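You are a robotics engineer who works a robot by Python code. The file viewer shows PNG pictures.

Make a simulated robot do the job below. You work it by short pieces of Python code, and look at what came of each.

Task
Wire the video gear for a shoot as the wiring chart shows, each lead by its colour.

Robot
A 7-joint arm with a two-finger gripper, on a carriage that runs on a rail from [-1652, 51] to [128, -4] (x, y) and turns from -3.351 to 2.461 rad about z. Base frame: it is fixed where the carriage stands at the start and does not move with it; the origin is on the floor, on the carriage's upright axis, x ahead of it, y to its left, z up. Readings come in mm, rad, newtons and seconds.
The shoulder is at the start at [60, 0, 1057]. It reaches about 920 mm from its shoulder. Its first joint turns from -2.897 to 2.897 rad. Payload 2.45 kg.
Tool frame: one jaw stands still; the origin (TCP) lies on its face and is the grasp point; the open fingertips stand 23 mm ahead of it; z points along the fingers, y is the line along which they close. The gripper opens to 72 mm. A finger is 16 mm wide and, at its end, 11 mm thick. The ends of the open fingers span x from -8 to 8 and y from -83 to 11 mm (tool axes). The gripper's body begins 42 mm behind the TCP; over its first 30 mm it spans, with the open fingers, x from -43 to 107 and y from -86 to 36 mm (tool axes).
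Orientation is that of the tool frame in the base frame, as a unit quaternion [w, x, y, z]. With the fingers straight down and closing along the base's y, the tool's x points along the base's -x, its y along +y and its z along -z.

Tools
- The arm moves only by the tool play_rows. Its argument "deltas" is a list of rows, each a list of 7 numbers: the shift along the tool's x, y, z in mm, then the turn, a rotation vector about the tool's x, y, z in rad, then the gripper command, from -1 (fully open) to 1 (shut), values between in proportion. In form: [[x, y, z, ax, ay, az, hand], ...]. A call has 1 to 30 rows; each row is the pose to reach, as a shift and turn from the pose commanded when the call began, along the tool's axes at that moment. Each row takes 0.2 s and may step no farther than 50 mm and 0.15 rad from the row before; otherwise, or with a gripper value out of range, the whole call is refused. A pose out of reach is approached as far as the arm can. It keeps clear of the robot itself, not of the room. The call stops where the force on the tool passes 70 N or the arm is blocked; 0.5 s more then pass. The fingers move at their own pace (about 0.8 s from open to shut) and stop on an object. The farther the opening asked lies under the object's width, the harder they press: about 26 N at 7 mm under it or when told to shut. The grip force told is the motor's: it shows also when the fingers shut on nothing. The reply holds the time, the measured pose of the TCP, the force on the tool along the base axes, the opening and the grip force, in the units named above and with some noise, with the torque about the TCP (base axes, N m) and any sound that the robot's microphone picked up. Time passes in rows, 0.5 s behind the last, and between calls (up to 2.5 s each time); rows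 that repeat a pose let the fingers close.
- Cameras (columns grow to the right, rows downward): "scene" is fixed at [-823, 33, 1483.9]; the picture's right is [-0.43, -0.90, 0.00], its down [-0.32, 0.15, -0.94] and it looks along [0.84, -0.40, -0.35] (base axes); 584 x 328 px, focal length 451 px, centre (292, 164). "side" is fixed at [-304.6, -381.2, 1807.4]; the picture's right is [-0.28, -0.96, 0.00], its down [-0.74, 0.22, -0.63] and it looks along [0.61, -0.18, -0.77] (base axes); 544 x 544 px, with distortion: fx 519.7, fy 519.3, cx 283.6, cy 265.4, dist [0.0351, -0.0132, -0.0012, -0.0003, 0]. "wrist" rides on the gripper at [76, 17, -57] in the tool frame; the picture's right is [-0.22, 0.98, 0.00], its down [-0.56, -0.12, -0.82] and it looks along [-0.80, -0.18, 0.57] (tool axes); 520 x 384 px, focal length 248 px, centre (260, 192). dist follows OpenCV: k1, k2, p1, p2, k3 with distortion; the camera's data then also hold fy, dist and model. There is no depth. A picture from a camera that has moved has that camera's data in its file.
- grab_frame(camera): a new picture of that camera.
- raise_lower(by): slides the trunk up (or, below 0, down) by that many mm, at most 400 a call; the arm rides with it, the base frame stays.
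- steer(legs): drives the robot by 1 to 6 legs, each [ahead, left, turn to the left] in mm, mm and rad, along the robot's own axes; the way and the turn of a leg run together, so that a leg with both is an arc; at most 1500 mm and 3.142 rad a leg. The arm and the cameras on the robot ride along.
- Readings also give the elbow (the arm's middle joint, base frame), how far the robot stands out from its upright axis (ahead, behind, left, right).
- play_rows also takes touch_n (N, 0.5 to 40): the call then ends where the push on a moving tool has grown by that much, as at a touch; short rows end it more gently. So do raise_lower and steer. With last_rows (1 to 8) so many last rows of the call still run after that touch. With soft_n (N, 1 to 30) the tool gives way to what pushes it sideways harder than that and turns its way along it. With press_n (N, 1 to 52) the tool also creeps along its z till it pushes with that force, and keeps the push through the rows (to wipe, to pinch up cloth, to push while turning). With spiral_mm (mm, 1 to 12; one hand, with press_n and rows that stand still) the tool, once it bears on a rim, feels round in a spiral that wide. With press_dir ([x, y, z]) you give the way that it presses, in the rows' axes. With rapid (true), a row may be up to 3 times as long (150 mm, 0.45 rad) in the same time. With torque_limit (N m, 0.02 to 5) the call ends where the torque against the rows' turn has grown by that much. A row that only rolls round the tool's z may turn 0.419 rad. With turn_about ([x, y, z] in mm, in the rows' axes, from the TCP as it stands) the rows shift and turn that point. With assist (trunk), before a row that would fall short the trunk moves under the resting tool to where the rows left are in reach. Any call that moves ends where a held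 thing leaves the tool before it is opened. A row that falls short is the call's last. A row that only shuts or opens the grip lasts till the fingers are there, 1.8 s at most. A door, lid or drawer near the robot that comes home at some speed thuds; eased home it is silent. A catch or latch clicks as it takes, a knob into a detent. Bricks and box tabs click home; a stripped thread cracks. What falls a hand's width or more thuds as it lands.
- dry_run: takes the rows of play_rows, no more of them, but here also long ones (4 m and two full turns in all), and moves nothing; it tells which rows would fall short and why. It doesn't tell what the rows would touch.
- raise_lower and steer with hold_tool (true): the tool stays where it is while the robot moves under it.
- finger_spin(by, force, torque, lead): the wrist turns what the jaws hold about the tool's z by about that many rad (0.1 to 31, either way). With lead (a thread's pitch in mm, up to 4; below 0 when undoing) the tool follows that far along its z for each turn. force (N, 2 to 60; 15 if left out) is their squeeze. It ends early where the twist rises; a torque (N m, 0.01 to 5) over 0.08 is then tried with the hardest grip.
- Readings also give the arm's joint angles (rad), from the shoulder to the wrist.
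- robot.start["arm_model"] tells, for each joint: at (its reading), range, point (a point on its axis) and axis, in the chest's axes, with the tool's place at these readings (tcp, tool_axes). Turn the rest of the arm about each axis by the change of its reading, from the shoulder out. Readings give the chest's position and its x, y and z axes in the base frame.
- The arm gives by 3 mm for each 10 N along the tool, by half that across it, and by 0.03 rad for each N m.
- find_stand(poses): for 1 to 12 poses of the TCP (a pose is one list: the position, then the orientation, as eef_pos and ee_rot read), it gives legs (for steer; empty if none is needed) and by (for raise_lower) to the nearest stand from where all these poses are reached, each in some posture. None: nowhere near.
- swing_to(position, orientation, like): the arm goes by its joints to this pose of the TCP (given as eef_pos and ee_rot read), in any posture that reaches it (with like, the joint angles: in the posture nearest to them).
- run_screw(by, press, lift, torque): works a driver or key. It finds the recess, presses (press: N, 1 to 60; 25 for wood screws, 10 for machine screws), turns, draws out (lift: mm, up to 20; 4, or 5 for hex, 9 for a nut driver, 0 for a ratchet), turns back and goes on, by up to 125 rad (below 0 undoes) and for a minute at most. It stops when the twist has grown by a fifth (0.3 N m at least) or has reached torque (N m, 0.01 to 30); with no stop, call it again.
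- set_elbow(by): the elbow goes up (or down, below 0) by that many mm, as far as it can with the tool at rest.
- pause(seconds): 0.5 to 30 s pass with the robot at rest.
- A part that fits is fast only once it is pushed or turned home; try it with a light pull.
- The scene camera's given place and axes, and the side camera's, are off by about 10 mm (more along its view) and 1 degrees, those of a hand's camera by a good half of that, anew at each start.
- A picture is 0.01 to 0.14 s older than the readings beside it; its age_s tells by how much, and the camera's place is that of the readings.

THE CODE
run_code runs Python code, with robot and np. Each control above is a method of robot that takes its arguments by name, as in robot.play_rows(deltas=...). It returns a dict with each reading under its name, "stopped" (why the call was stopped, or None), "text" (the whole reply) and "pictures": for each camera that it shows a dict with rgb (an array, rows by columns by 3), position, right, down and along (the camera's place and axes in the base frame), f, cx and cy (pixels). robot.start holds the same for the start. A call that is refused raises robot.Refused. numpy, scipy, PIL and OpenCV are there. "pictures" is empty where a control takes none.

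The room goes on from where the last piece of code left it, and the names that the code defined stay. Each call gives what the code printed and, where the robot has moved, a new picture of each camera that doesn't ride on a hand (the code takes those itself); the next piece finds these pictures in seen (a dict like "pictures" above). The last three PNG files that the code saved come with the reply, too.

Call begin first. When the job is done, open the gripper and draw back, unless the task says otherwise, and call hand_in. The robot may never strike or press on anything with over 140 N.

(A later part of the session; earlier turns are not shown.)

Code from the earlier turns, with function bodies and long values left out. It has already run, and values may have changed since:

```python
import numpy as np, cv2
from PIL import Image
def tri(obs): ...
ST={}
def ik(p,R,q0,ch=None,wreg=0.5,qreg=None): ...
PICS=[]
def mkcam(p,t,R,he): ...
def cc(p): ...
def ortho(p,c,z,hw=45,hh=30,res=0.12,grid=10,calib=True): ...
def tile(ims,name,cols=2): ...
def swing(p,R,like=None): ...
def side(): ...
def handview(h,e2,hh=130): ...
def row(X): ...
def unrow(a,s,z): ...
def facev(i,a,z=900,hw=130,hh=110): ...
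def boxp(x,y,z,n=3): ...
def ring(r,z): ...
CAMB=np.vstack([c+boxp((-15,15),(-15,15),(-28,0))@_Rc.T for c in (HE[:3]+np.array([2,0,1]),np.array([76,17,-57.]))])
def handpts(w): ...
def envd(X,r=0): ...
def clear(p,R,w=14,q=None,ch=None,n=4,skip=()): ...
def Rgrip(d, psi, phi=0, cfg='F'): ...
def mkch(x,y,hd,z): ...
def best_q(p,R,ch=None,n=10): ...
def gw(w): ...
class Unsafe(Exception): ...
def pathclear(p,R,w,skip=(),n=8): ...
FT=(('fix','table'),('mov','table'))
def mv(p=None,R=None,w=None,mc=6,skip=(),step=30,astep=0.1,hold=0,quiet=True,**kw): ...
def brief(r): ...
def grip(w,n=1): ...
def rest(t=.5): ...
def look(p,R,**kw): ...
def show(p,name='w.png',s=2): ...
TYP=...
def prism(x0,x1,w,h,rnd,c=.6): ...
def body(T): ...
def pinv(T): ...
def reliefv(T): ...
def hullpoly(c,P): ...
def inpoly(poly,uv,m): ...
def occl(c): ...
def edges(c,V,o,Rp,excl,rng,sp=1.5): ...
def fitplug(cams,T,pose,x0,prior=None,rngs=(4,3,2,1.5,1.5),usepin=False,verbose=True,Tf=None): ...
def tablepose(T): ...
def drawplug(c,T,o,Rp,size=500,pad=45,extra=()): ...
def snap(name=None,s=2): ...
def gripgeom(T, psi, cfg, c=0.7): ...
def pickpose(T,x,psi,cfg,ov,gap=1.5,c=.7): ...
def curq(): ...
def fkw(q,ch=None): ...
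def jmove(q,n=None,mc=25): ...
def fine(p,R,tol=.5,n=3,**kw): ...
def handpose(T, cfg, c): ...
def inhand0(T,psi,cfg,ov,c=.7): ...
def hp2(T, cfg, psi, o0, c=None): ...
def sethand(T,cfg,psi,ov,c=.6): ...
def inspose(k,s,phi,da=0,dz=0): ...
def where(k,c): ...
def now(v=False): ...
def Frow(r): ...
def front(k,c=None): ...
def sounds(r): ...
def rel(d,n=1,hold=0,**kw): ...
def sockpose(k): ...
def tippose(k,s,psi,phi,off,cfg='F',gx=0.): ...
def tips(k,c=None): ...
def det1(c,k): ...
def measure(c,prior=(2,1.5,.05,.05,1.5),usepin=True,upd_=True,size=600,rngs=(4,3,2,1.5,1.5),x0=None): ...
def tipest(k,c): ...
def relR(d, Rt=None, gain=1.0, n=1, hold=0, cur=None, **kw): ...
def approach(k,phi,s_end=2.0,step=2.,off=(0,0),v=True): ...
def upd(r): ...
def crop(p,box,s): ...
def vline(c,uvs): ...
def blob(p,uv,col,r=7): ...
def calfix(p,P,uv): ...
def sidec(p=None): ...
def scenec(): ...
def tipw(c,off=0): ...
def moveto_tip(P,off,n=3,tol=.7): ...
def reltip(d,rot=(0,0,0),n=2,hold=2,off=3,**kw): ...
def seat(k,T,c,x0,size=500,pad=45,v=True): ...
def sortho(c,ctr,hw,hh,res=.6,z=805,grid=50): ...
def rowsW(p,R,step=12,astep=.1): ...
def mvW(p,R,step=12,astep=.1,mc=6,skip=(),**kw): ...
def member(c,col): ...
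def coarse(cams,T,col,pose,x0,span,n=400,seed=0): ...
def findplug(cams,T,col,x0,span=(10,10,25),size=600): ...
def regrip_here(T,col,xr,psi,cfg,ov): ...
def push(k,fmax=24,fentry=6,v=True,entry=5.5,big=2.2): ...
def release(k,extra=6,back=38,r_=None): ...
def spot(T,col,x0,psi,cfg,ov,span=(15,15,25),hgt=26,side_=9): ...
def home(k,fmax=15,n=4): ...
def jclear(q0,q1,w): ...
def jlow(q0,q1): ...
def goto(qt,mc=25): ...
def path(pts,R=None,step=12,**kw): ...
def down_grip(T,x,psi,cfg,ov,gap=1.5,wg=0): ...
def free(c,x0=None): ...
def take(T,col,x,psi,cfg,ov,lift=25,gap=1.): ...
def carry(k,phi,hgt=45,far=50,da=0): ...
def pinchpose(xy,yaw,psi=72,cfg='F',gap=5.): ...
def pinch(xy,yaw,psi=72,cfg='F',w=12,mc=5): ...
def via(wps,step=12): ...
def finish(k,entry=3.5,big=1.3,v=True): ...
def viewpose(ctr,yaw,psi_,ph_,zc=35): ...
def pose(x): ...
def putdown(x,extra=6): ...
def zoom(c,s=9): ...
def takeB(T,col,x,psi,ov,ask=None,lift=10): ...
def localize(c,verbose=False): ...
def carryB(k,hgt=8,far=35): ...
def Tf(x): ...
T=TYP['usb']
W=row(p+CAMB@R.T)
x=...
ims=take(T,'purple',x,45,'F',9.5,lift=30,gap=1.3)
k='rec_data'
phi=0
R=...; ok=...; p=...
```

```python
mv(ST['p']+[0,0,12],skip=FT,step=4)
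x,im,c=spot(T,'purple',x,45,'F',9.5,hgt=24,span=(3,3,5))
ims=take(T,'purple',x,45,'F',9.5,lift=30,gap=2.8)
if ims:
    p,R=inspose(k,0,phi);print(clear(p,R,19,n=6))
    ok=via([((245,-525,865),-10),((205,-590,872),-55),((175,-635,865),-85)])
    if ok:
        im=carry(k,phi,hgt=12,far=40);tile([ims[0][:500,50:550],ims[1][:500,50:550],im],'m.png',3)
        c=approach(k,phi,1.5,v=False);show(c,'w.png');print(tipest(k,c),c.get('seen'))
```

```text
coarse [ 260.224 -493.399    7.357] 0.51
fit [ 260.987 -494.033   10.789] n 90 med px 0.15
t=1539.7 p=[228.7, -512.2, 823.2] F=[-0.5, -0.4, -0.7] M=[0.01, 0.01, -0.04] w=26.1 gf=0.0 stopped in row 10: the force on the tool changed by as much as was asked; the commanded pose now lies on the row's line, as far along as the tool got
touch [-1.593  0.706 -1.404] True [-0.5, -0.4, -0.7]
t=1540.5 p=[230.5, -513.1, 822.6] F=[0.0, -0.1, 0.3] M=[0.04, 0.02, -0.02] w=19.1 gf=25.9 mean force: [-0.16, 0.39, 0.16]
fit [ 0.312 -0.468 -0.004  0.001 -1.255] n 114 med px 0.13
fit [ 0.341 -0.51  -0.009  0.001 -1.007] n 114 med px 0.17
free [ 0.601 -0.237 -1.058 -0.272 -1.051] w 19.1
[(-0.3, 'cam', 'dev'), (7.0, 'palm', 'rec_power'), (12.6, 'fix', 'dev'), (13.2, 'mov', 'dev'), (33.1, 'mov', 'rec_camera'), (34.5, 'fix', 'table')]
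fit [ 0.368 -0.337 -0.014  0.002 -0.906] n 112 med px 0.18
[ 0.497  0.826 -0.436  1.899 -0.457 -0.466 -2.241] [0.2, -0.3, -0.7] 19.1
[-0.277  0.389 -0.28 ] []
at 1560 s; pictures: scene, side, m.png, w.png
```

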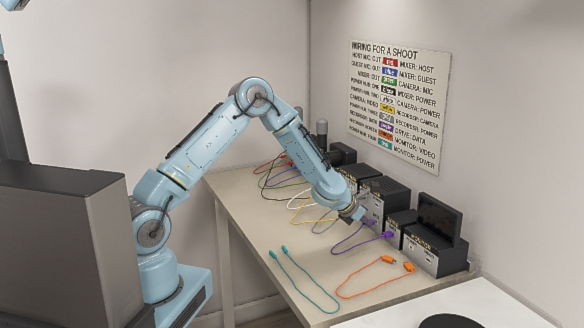

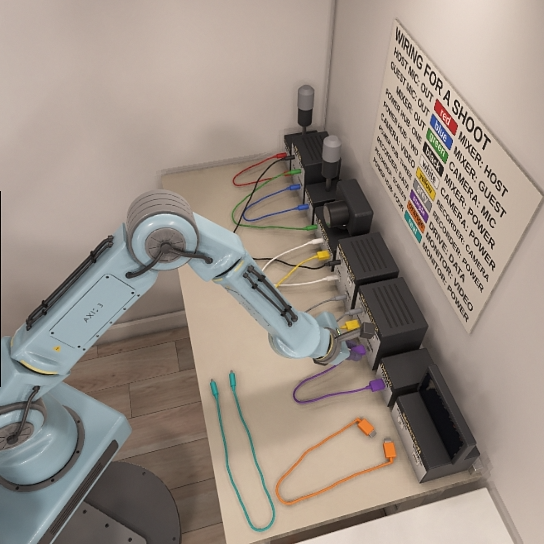

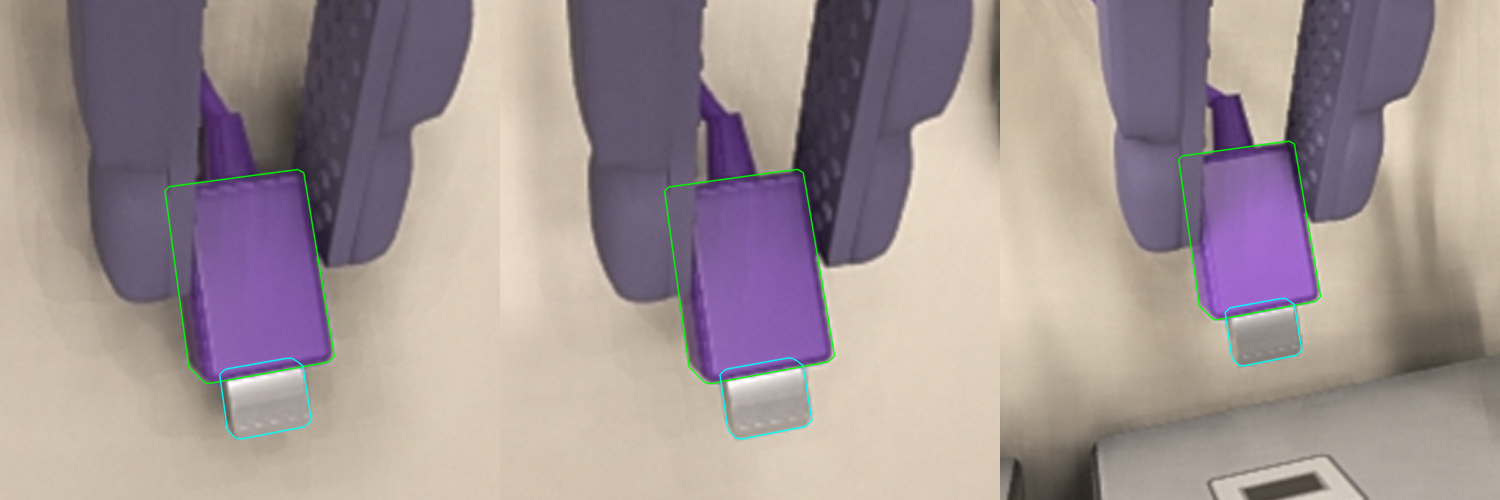

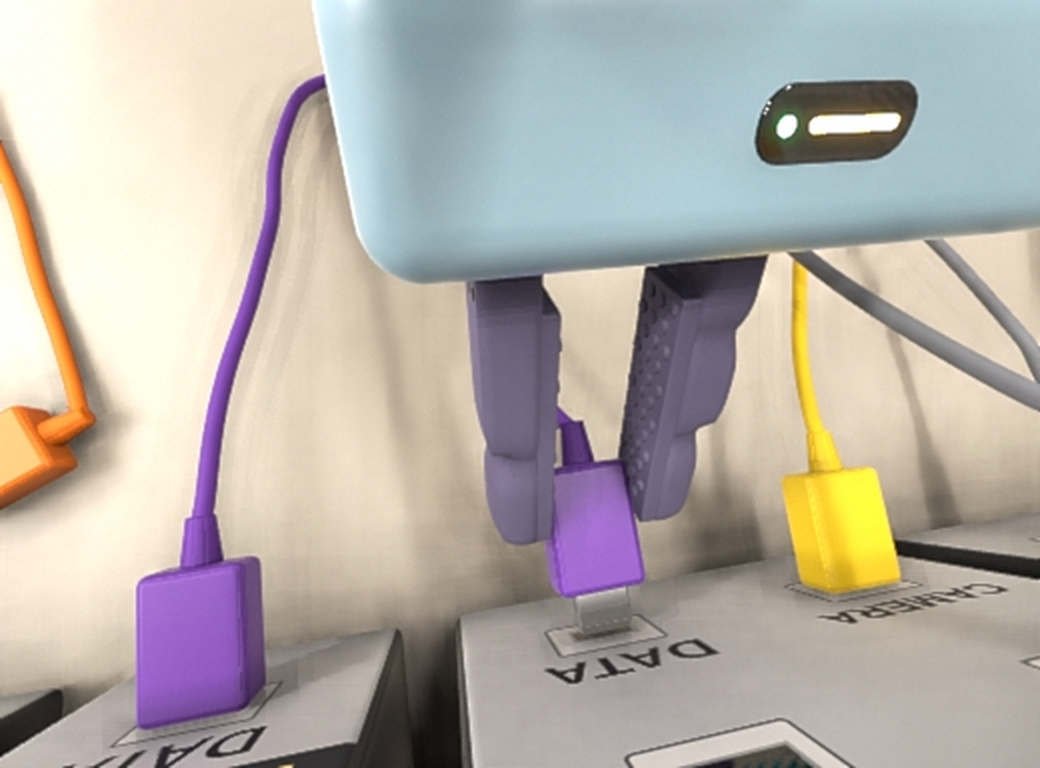

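```python
if finish(k,entry=2.2):
    mv(ST['p']+[-40,45,40]);mv([0,-600,915],step=15);rest();c=now();show(c)
    Image.fromarray(ortho(c,(0,-640),805,90,75,.2,10,calib=False)).save('o.png');print(curq())
```

```text
[-0.27   0.294 -0.381] [ 0.085 -0.177 -0.28 ] 19.1 []
  [ 0.411 -0.438 -0.77 ] [ 0.345  0.171 -0.67 ] 19.1 []
  [ 0.25  -1.531 -1.157] [-0.648  1.871  0.15 ] 19.1 []
  [-0.583 -2.037 -0.835] [-1.247  4.114 -0.17 ] 19.1 []
  [-0.689 -3.156 -0.678] [-1.678  4.151 -0.11 ] 19.1 []
  [-0.772 -3.354 -0.247] [-1.124  6.639  0.52 ] 19.1 []
  [ 0.548 -3.898  0.185] [-0.907  7.066 -1.06 ] 19.1 []
  [ 0.233 -4.168  0.661] [-0.017  9.034 -1.27 ] 19.1 []
  [ 1.052 -5.74  -0.718] [-1.084 12.533  0.49 ] 19.1 []
  [ 0.609 -7.444  0.064] [-0.765  9.301 -0.5  ] 19.1 []
  SOUND 1568.3 heard: snap
  [ 0.813 -9.142 -0.299] [-0.837  9.049 -0.34 ] 19.1 ['heard: snap']
  [ 0.805 -9.185 -0.316] [-1.244 11.217  0.56 ] 19.1 []
  [ 0.543 -8.986  0.223] [-0.501 14.712  0.54 ] 19.1 []
snap [-0.501 14.712  0.54 ]
depth [ 0.543 -8.986  0.223]
t=1574.7 p=[119.6, -615.5, 921.7] F=[-0.1, 0.2, -0.4] M=[0.0, 0.0, 0.02] w=26.1 gf=0.1
[ 0.88   0.639 -0.393  2.014 -0.873 -0.588 -2.131]
at 1577 s; pictures: scene, side, a.png, w.png, o.png
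```

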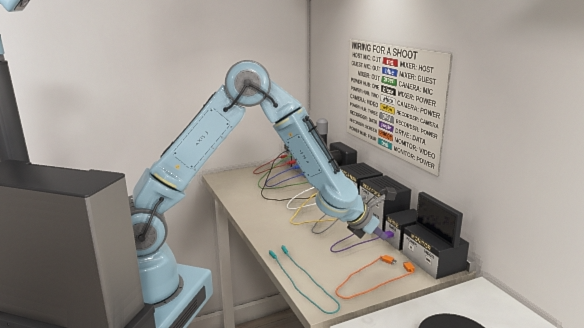

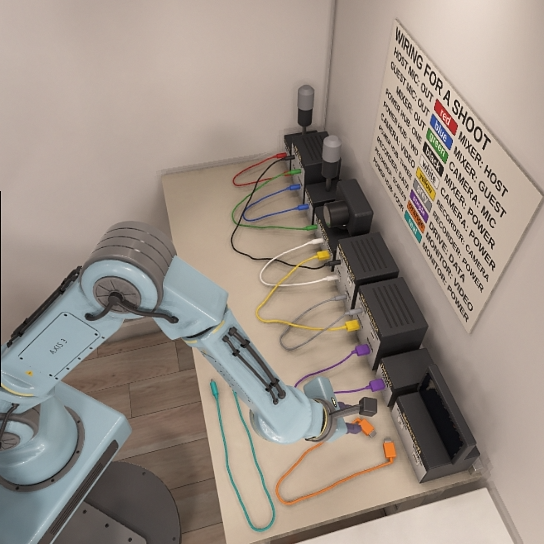

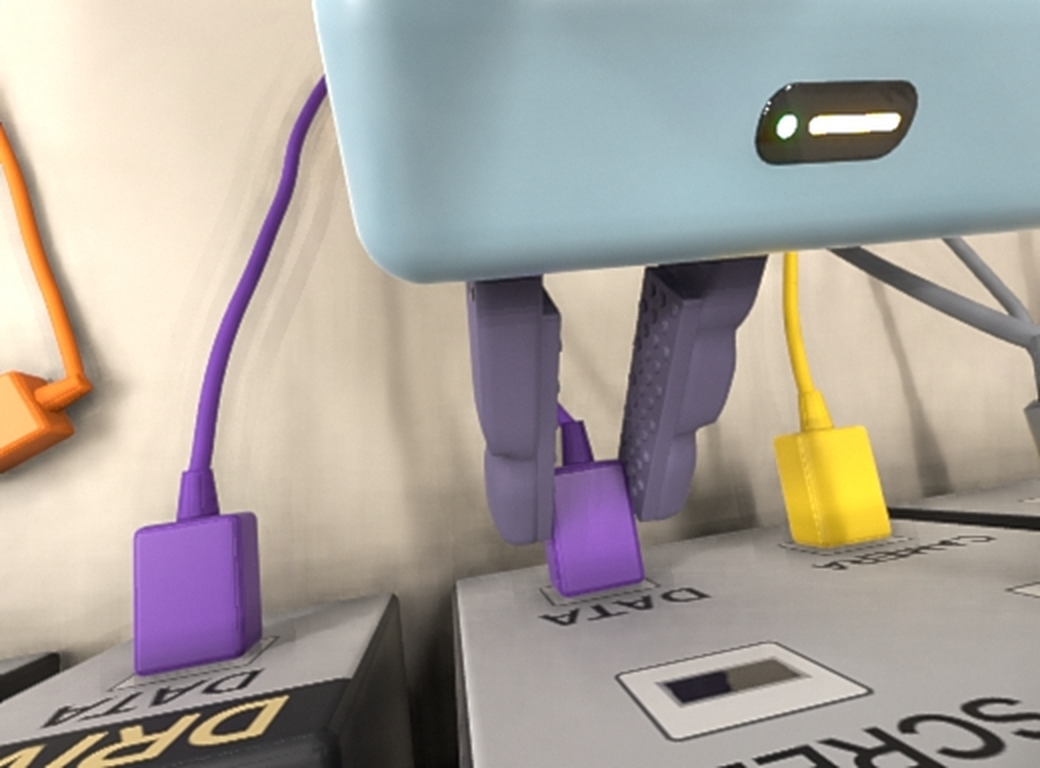

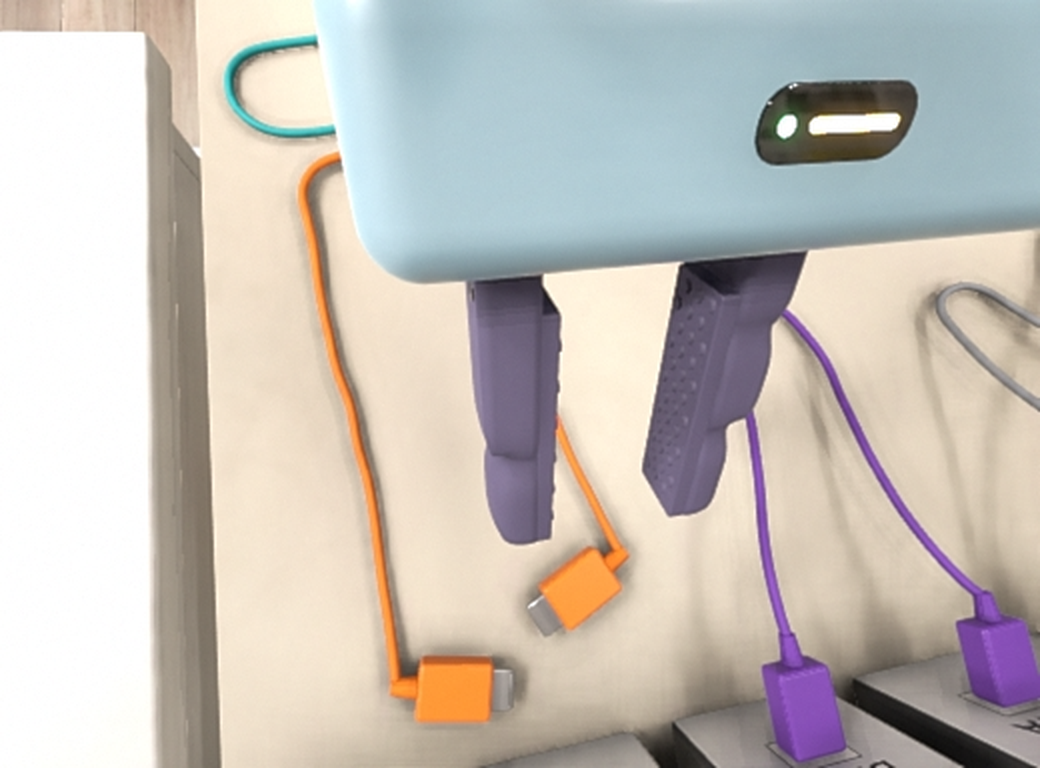

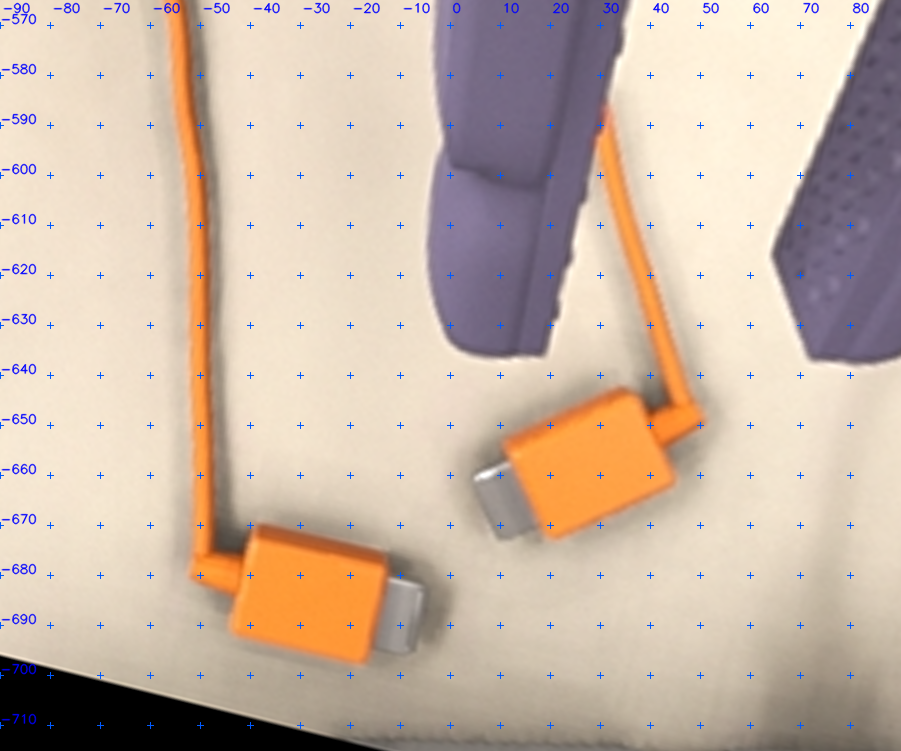

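```python
cand=[p_ for p_ in PICS if np.linalg.norm(np.array(p_['tp'])-[-72,-502,900])<6] if 'tp' in PICS[-1] else []
print(len(cand));WC,e=tri([(c,(445.5,366.5)),(cc(cand[-1]),(47.5,57))]);print(WC,row(WC),e)
_envd0=envd
def envd(X,r=0):
    d=_envd0(X,r);w=row(X);da=w[:,0]-(row(WC)[0]+4);dz=w[:,2]-WC[2]
    d['counter']=float((np.hypot(np.maximum(da,0),np.maximum(dz,0))+np.minimum(np.maximum(da,dz),0)-r).min());return d
p,R=pinchpose((37,-615),-76,72,'F');print(clear(p,R,12,skip=FT));mv(p+[0,0,45],R,w=12,step=10,astep=.08)
c1=pinch((37,-615),-76);assert 2<ST['r']['gripper_width']<5
mv(ST['p']+[0,0,2],skip=FT);r=mv(ST['p']+[0,50,0],skip=FT,step=5,touch_n=3);rest(1)
s=sidec();i1=crop(s,(270,380,420,530),4)
grip(12);rel(ST['R'][:,1]*2);mv(ST['p']+[0,0,40],skip=FT,step=8);s=sidec();tile([i1,crop(s,(270,380,420,530),4)],'m.png')
Image.fromarray(sortho(s,(30,-580),150,150,res=.4)).save('o.png')
```

```text
1
[-126.06  -380.671  797.722] [-136.194  329.363  797.722] [0.2, 0.2]
[(13.3, 'cam', 'dev'), (31.2, 'palm', 'table'), (55.6, 'motor', 'table'), (61.9, 'cam', 'drive_data')]
t=1584.7 p=[30.1, -615.5, 825.2] F=[-0.7, 0.3, 0.1] M=[0.01, 0.0, 0.0] w=11.9 gf=0.3 stopped in row 10: the force on the tool changed by as much as was asked; the commanded pose now lies on the row's line, as far along as the tool got
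touch [-1.394  0.184 -0.092]
w 2.8
at 1593 s; pictures: scene, side, m.png, o.png
```

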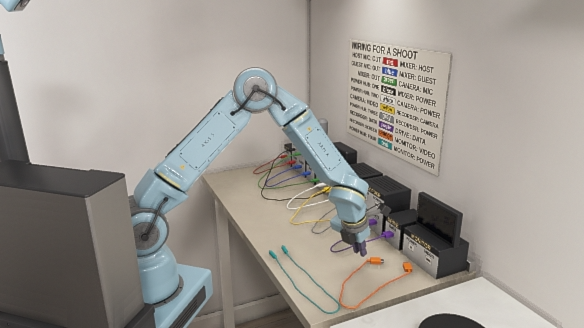

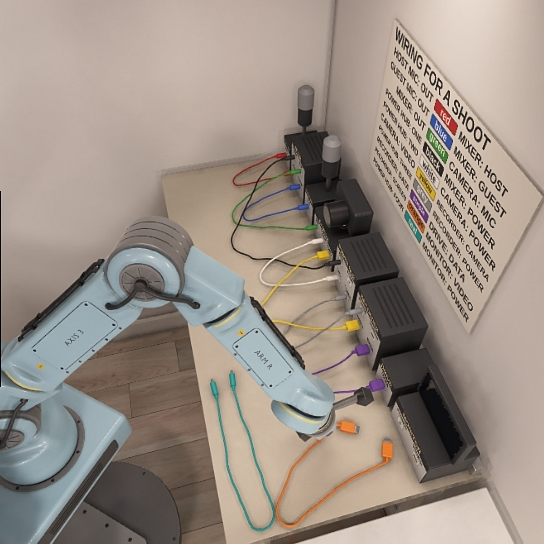

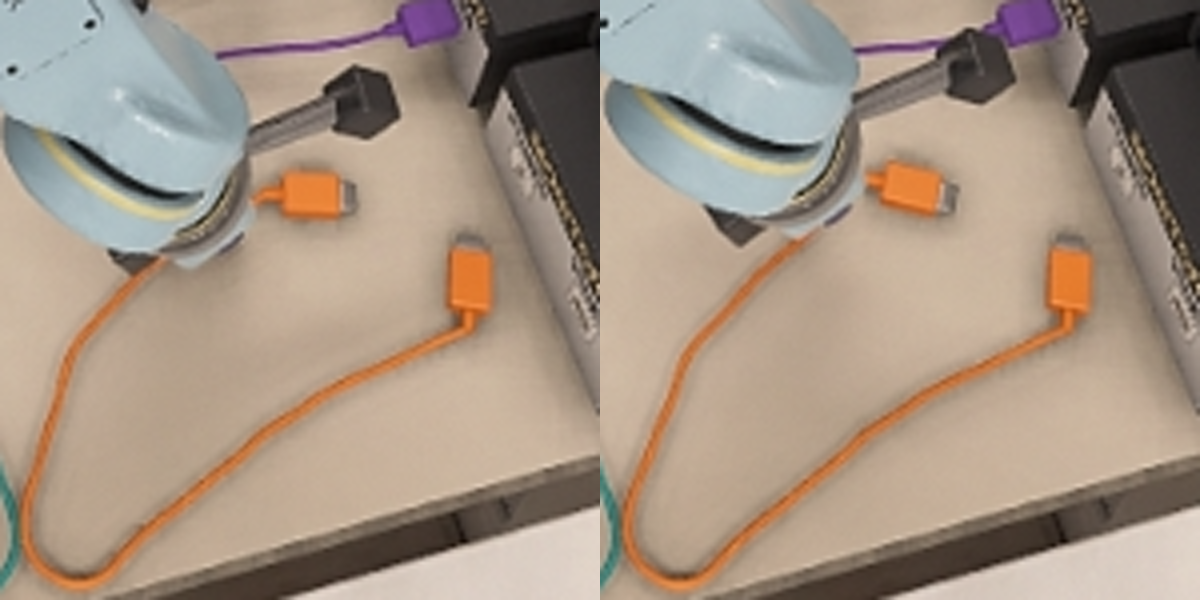

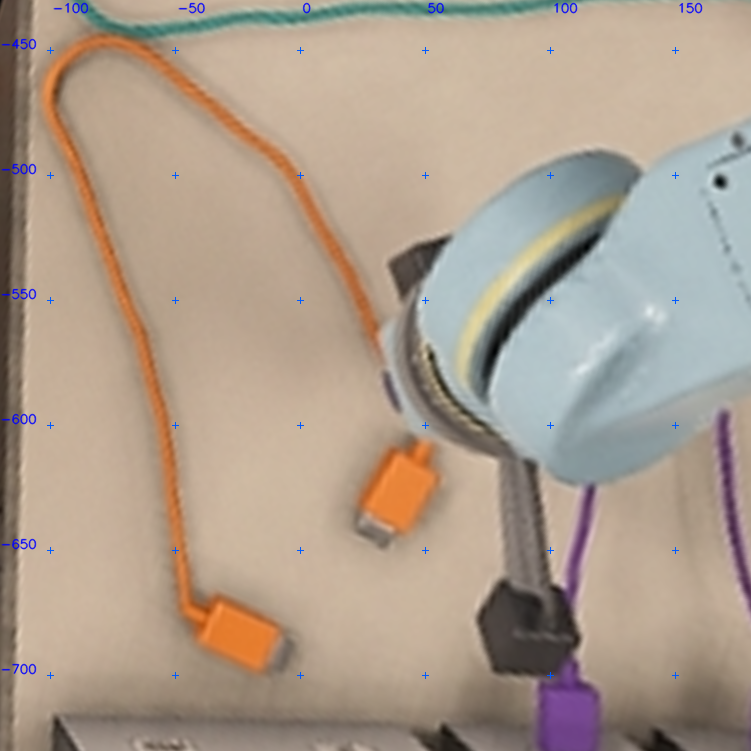

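```python
T=TYP['hdmi'];x0=[32,-637,-118];p,R=pickpose(T,x0,45,'F',10);mvW(p+[0,0,60],R,step=10);print(curq())
x,im,c=spot(T,'orange',x0,45,'F',10,hgt=26,span=(8,8,12));show(c,'a.png')
ims=take(T,'orange',x,45,'F',10,lift=30,gap=2.5)
k='rec_screen';phi=0
if ims:
    p,R=inspose(k,0,phi);print(clear(p,R,19,n=4))
    ok=via([((45,-640,885),-110),((120,-650,910),-95)])
    if ok:
        im2=carry(k,phi,hgt=12,far=40);tile([im[:500,50:550],ims[1][:500,50:550],im2],'m.png',3)
        c=approach(k,phi,1.5,v=False);show(c,'w.png');print(tipest(k,c),c.get('seen'))
```

```text
[ 0.41   0.812 -0.764  2.053 -0.424 -0.412 -1.957]
coarse [  31.157 -633.697 -119.83 ] 0.92
fit [  30.965 -633.953 -120.096] n 77 med px 0.15
t=1601.6 p=[37.7, -599.1, 821.4] F=[0.2, 0.2, 0.7] M=[-0.05, -0.01, 0.01] w=26.9 gf=0.1 stopped in row 10: the force on the tool changed by as much as was asked; the commanded pose now lies on the row's line, as far along as the tool got
touch [ 0.916 -0.146 -1.055] True [0.2, 0.2, 0.7]
t=1602.4 p=[37.8, -599.1, 821.5] F=[0.3, -0.5, 0.3] M=[-0.05, 0.01, 0.02] w=18.7 gf=26.0 mean force: [0.15, -0.42, -0.01]
fit [ 0.885 -0.532 -0.004  0.001  0.08 ] n 115 med px 0.15
fit [ 0.891 -0.402 -0.01   0.004 -0.149] n 114 med px 0.24
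free [ 1.274 -0.043 -1.316  0.672  0.045] w 18.7
[(-0.0, 'cam', 'dev'), (13.0, 'fix', 'dev'), (13.1, 'mov', 'dev'), (36.4, 'palm', 'dev')]
fit [ 0.853 -0.479 -0.011  0.004 -0.235] n 114 med px 0.12
[ 0.391  0.75  -0.586  1.892 -0.775 -0.422 -1.913] [-0.1, 0.2, -0.5] 18.7
[-0.031  1.611 -0.083] []
at 1619 s; pictures: scene, side, a.png, m.png, w.png
```

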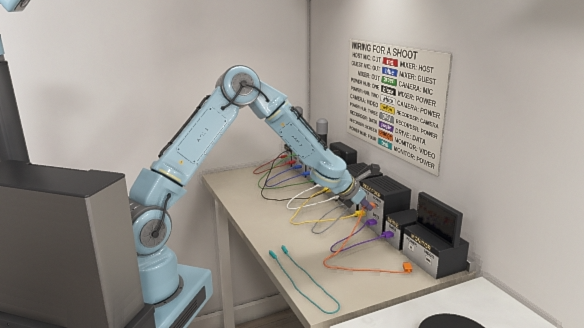

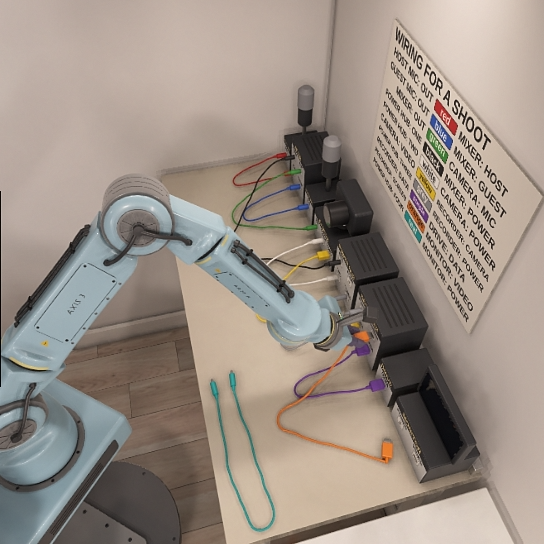

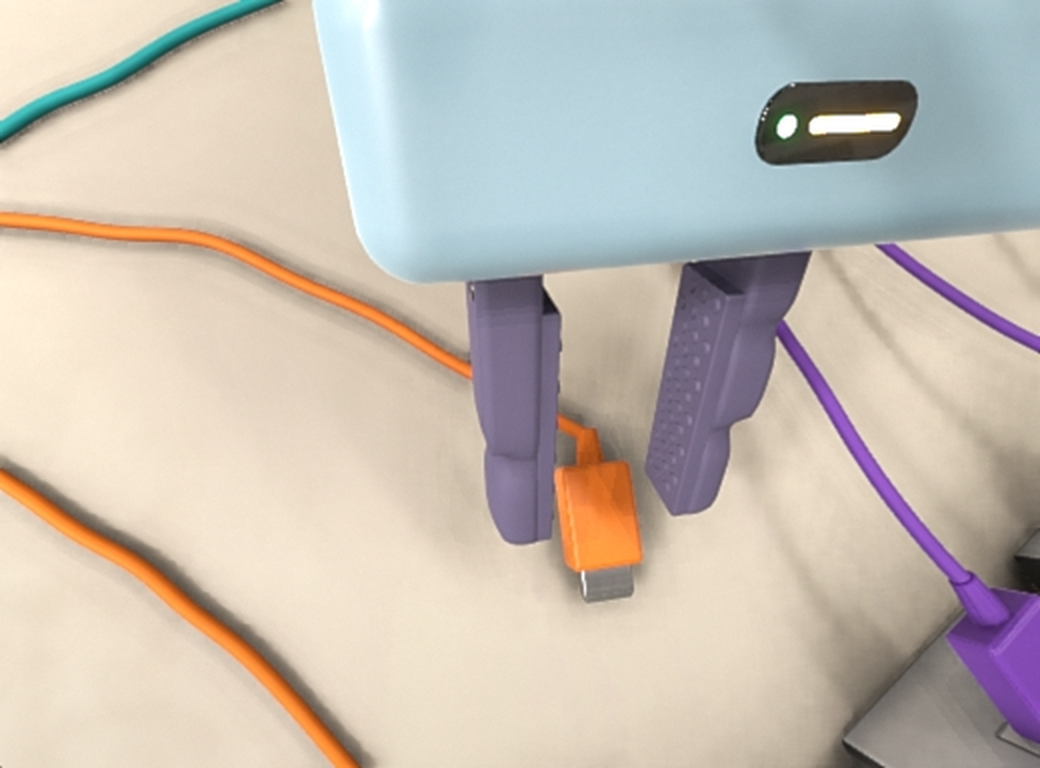

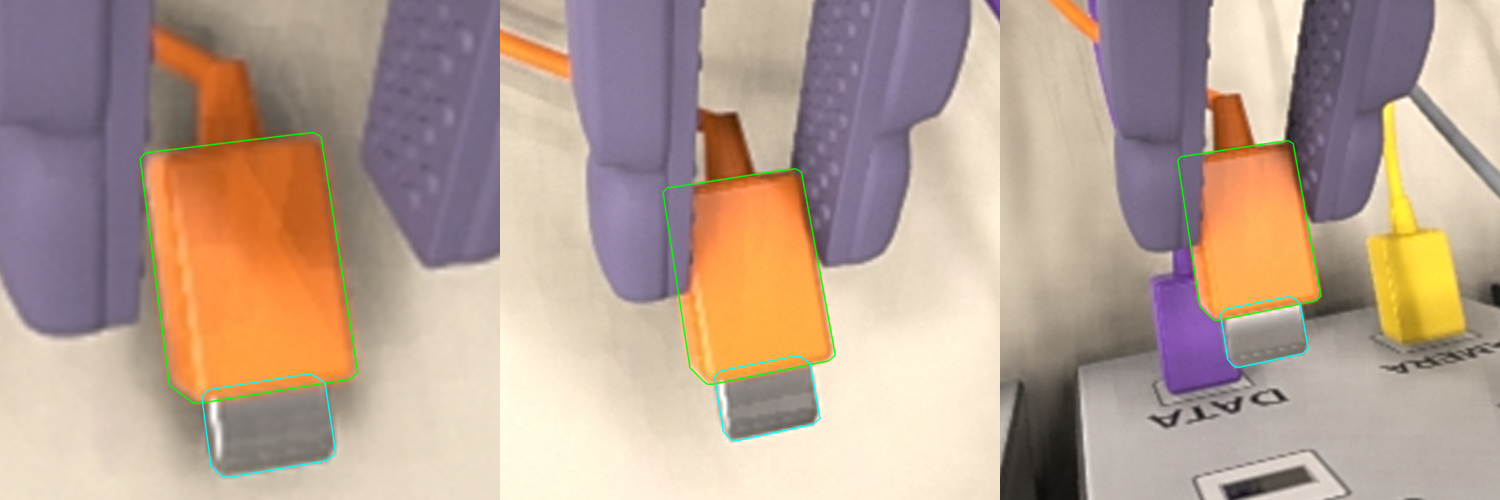

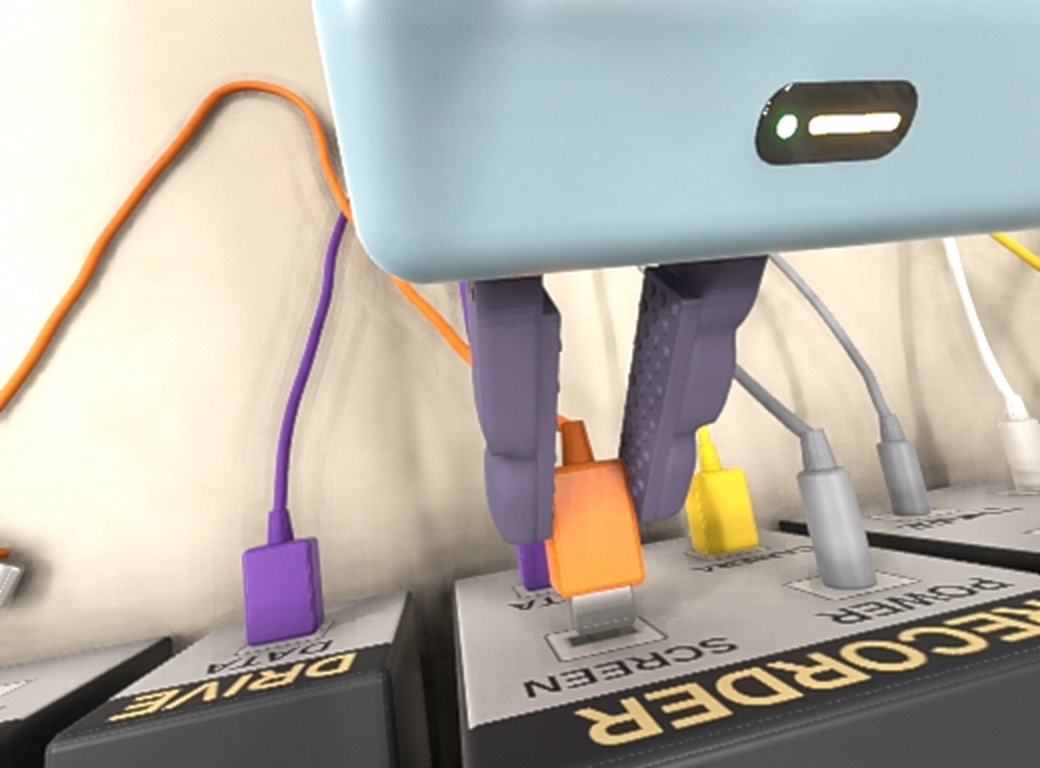

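```python
if finish(k,entry=2.2):
    mv(ST['p']+[-40,45,25]);mv([-35,-615,905],step=15);rest();c=now();show(c)
    Image.fromarray(ortho(c,(-10,-640),805,90,75,.2,10,calib=False)).save('o.png');print(curq())
    x,im=findplug([c],T,'orange',[-14,-688,-15],(15,15,25))
    s=sidec();sc_=scenec();X,e=tri([(s,(430.5,366)),(sc_,(419,193))]);print('screen',row(X),e)
```

```text
[-1.156  0.593  0.253] [ 0.304 -0.441 -0.33 ] 18.7 []
  [-0.652 -0.633 -0.651] [-0.008  0.93  -0.8  ] 18.7 []
  [ 0.284 -1.364 -0.018] [-0.265  2.453 -0.46 ] 18.7 []
  [-0.128 -2.854 -0.514] [-0.443  3.038 -2.16 ] 18.7 []
  [-0.259 -3.349 -1.298] [-0.402  4.97  -0.55 ] 18.7 []
  [-0.566 -3.153 -1.327] [-0.343  6.613 -0.02 ] 18.7 []
  [-1.081 -5.035 -0.906] [-0.869  7.147 -0.13 ] 18.7 []
  [-0.993 -5.494 -0.883] [-1.191  9.168 -0.3  ] 18.7 []
  [-0.69  -5.389 -0.405] [-1.109 11.051 -0.53 ] 18.7 []
  [-0.404 -8.074 -0.127] [-0.372  9.203 -0.64 ] 18.7 []
  SOUND 1626.7 heard: snap
  [-0.707 -9.052 -0.533] [-0.348  9.064 -0.44 ] 18.7 ['heard: snap']
  [-0.885 -9.549 -0.561] [ 0.36  10.146 -0.77 ] 18.7 []
  [ 0.125 -9.143 -0.342] [-0.174 11.9   -0.66 ] 18.7 []
snap [-0.174 11.9   -0.66 ]
  home [ 0.028 -9.21  -0.327] [-0.972 15.738 -0.85 ]
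depth [ 0.028 -9.21  -0.327]
[ 0.822  0.752 -0.578  1.92  -0.934 -0.74  -1.932]
coarse [ -14.364 -684.643  -26.712] 0.94
fit [ -13.965 -684.969  -27.09 ] n 81 med px 0.43
screen [ 49.948 -52.956 970.748] [3.3, 3.3]
at 1637 s; pictures: scene, side, a.png, w.png, o.png
```

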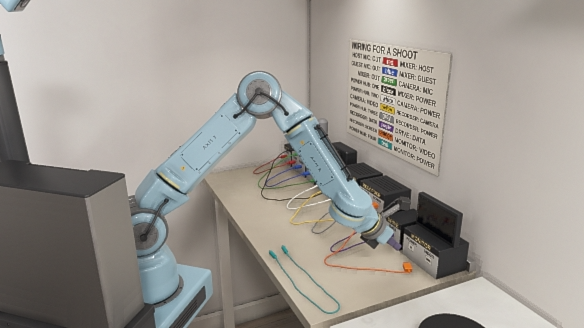

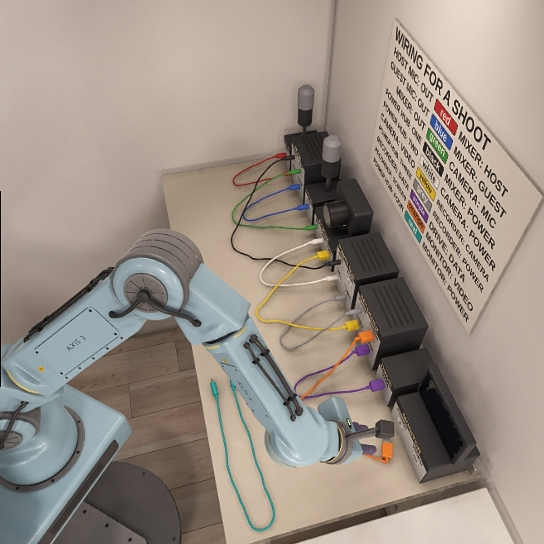

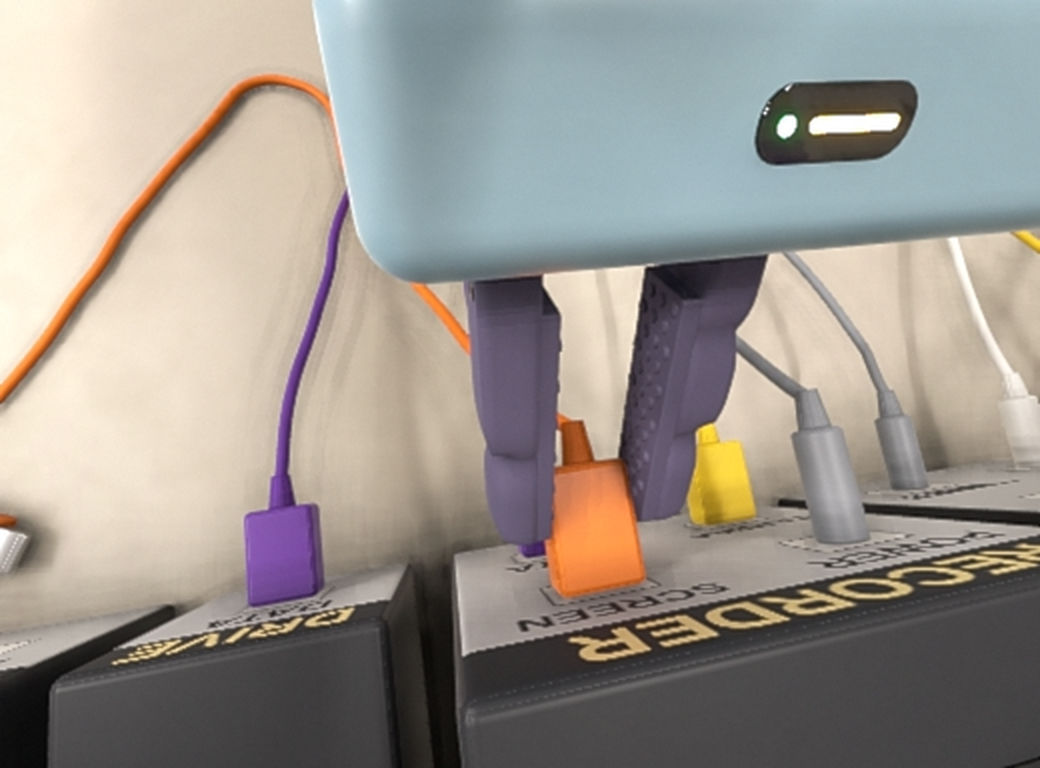

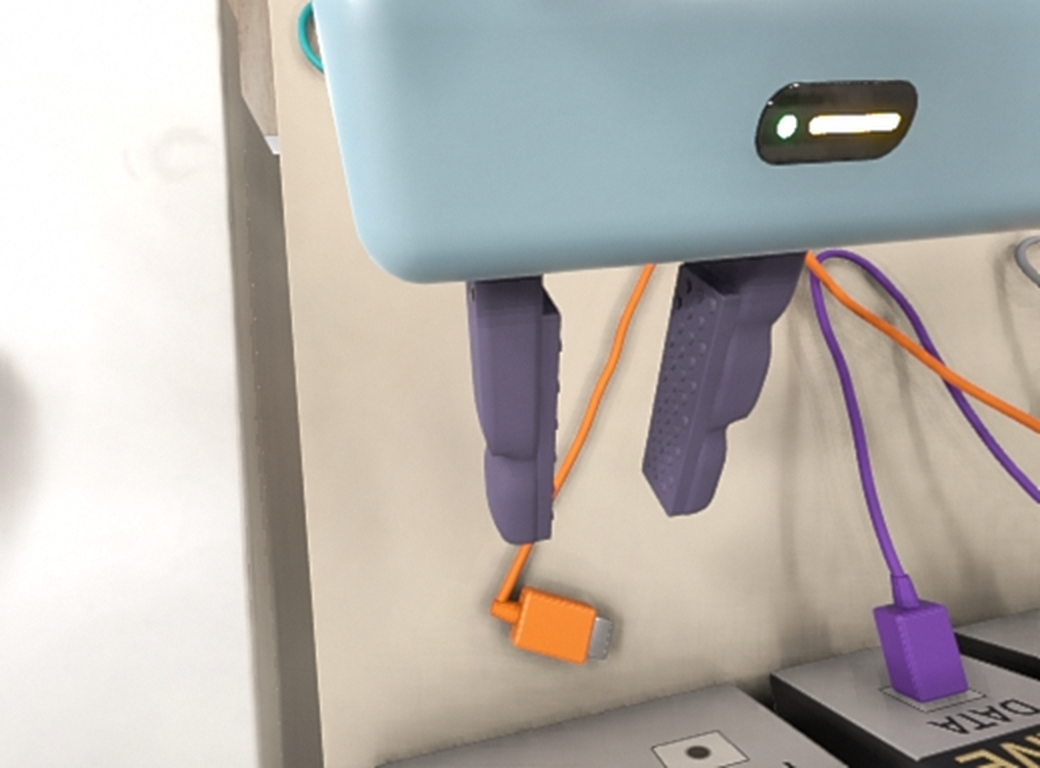

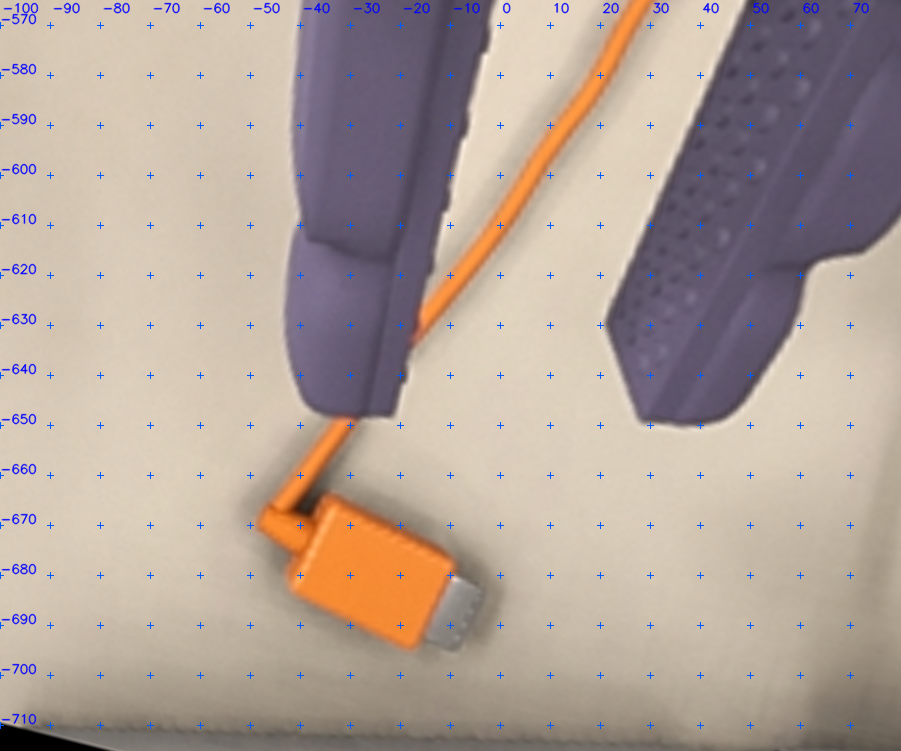

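```python
p,R=pinchpose((7,-600),-123,70,'F');print(clear(p,R,12,skip=FT));mv(p+[0,0,45],R,w=12,step=10,astep=.08);c0=now()
Image.fromarray(ortho(c0,(7,-600),802,30,30,.15,10,calib=False)).save('a.png')
c1=pinch((7,-601),-123,70);assert 2<ST['r']['gripper_width']<5
mv(ST['p']+[0,0,2],skip=FT);r=mv(ST['p']+[-8,52,0],skip=FT,step=5,touch_n=3);rest(1)
grip(12);rel(ST['R'][:,1]*2);mv(ST['p']+[0,0,45],skip=FT,step=8)
x0=[-35,-660,-70];p,R=pickpose(T,x0,45,'F',10);mvW(p+[0,0,55],R,step=10);grip(30);c=now();show(c)
x,im=findplug([c],T,'orange',x0,(20,20,35));Image.fromarray(im).save('m.png');print(curq())
```

```text
[(30.8, 'palm', 'table'), (43.8, 'palm', 'drive_data'), (53.1, 'cam', 'dev'), (53.6, 'motor', 'table')]
t=1644.8 p=[4.3, -599.4, 824.4] F=[-0.5, -0.2, 0.0] M=[0.01, -0.05, -0.02] w=12.4 gf=0.1 stopped in row 10: the force on the tool changed by as much as was asked; the commanded pose now lies on the row's line, as far along as the tool got
touch [ 0.649 -1.607 -0.396]
w 2.6
coarse [ -31.589 -653.291  -67.574] 0.39
fit [ -31.4   -653.504  -67.912] n 43 med px 0.09
[ 1.121  0.831 -0.311  1.714 -1.278 -0.885 -1.951]
at 1655 s; pictures: scene, side, a.png, w.png, m.png
```

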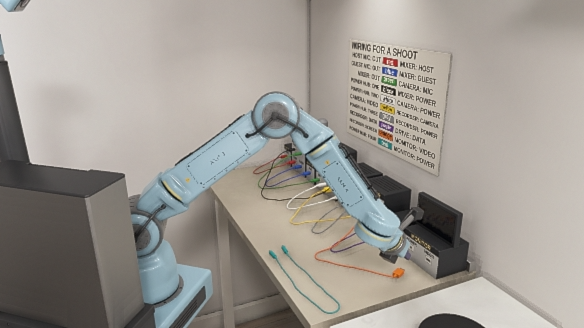

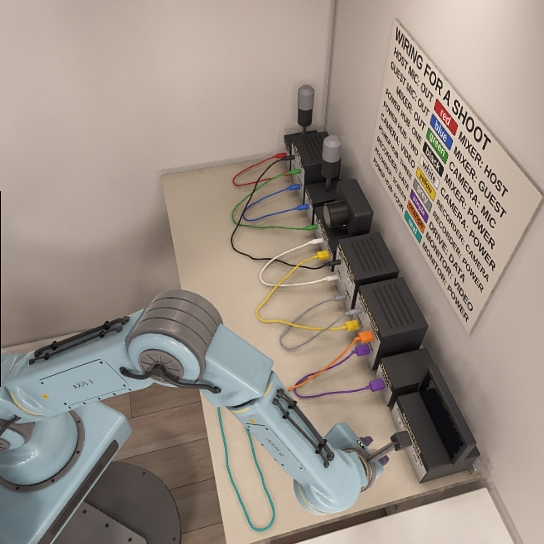

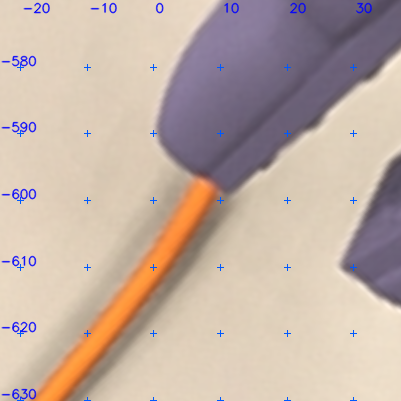

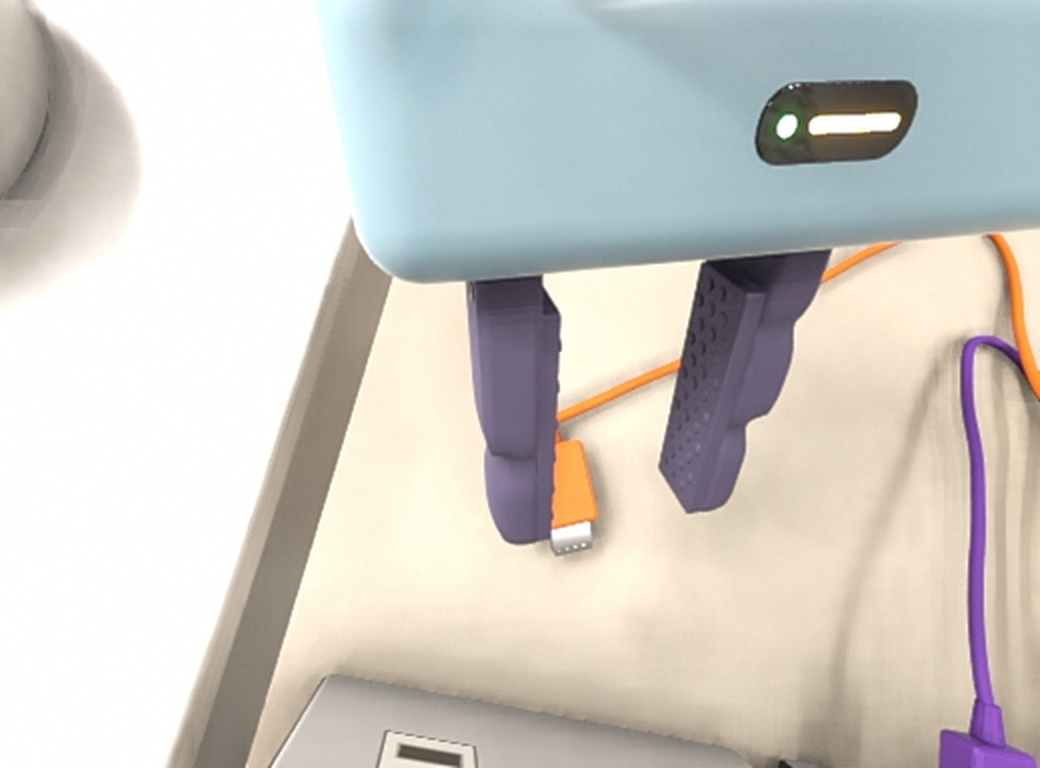

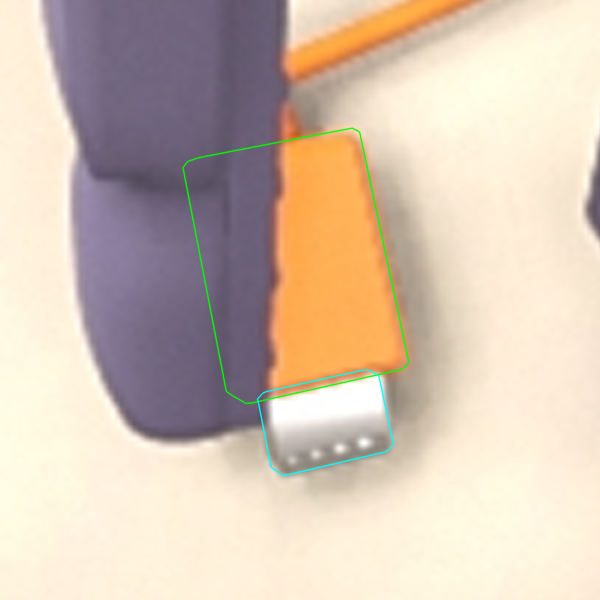

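```python
x,im,c=spot(T,'orange',x,45,'F',10,hgt=26,span=(4,4,6))
ims=take(T,'orange',x,45,'F',10,lift=30,gap=2.5)
k='mon_video';phi=0
if ims:
    p,R=inspose(k,0,phi);print(clear(p,R,19,n=4))
    im2=carry(k,phi,hgt=8,far=40);tile([im[:500,50:550],ims[1][:500,50:550],im2],'m.png',3)
    c=approach(k,phi,1.5,v=False);show(c,'w.png');print(tipest(k,c),c.get('seen'))
```

```text
coarse [ -31.064 -653.626  -67.312] 0.9
fit [ -30.698 -653.997  -66.863] n 80 med px 0.18
t=1661.8 p=[-55.9, -629.7, 822.2] F=[-0.4, -0.4, 0.6] M=[0.0, 0.0, -0.02] w=27.2 gf=0.1 stopped in row 10: the force on the tool changed by as much as was asked; the commanded pose now lies on the row's line, as far along as the tool got
touch [-0.73  -0.084 -0.85 ] True [-0.4, -0.4, 0.6]
t=1662.3 p=[-55.8, -629.7, 822.3] F=[-0.5, 1.6, 0.6] M=[0.01, -0.01, -0.01] w=19.0 gf=26.1 mean force: [0.15, 0.06, 0.24]
fit [-1.212 -0.257  0.002 -0.002  1.169] n 109 med px 0.14
fit [-1.139 -0.248 -0.    -0.003  1.077] n 109 med px 0.17
free [-0.907 -0.035 -1.106 -1.893  0.871] w 18.9
[(-1.7, 'cam', 'dev'), (10.6, 'mov', 'dev'), (11.2, 'fix', 'dev'), (33.9, 'palm', 'dev')]
fit [-1.068 -0.151 -0.002 -0.004  1.101] n 108 med px 0.16
[ 1.025  0.873 -0.339  1.723 -0.96  -0.585 -2.021] [-1.4, -0.4, 0.2] 18.9
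[-0.078  1.243  0.153] []
at 1672 s; pictures: scene, side, m.png, w.png
```

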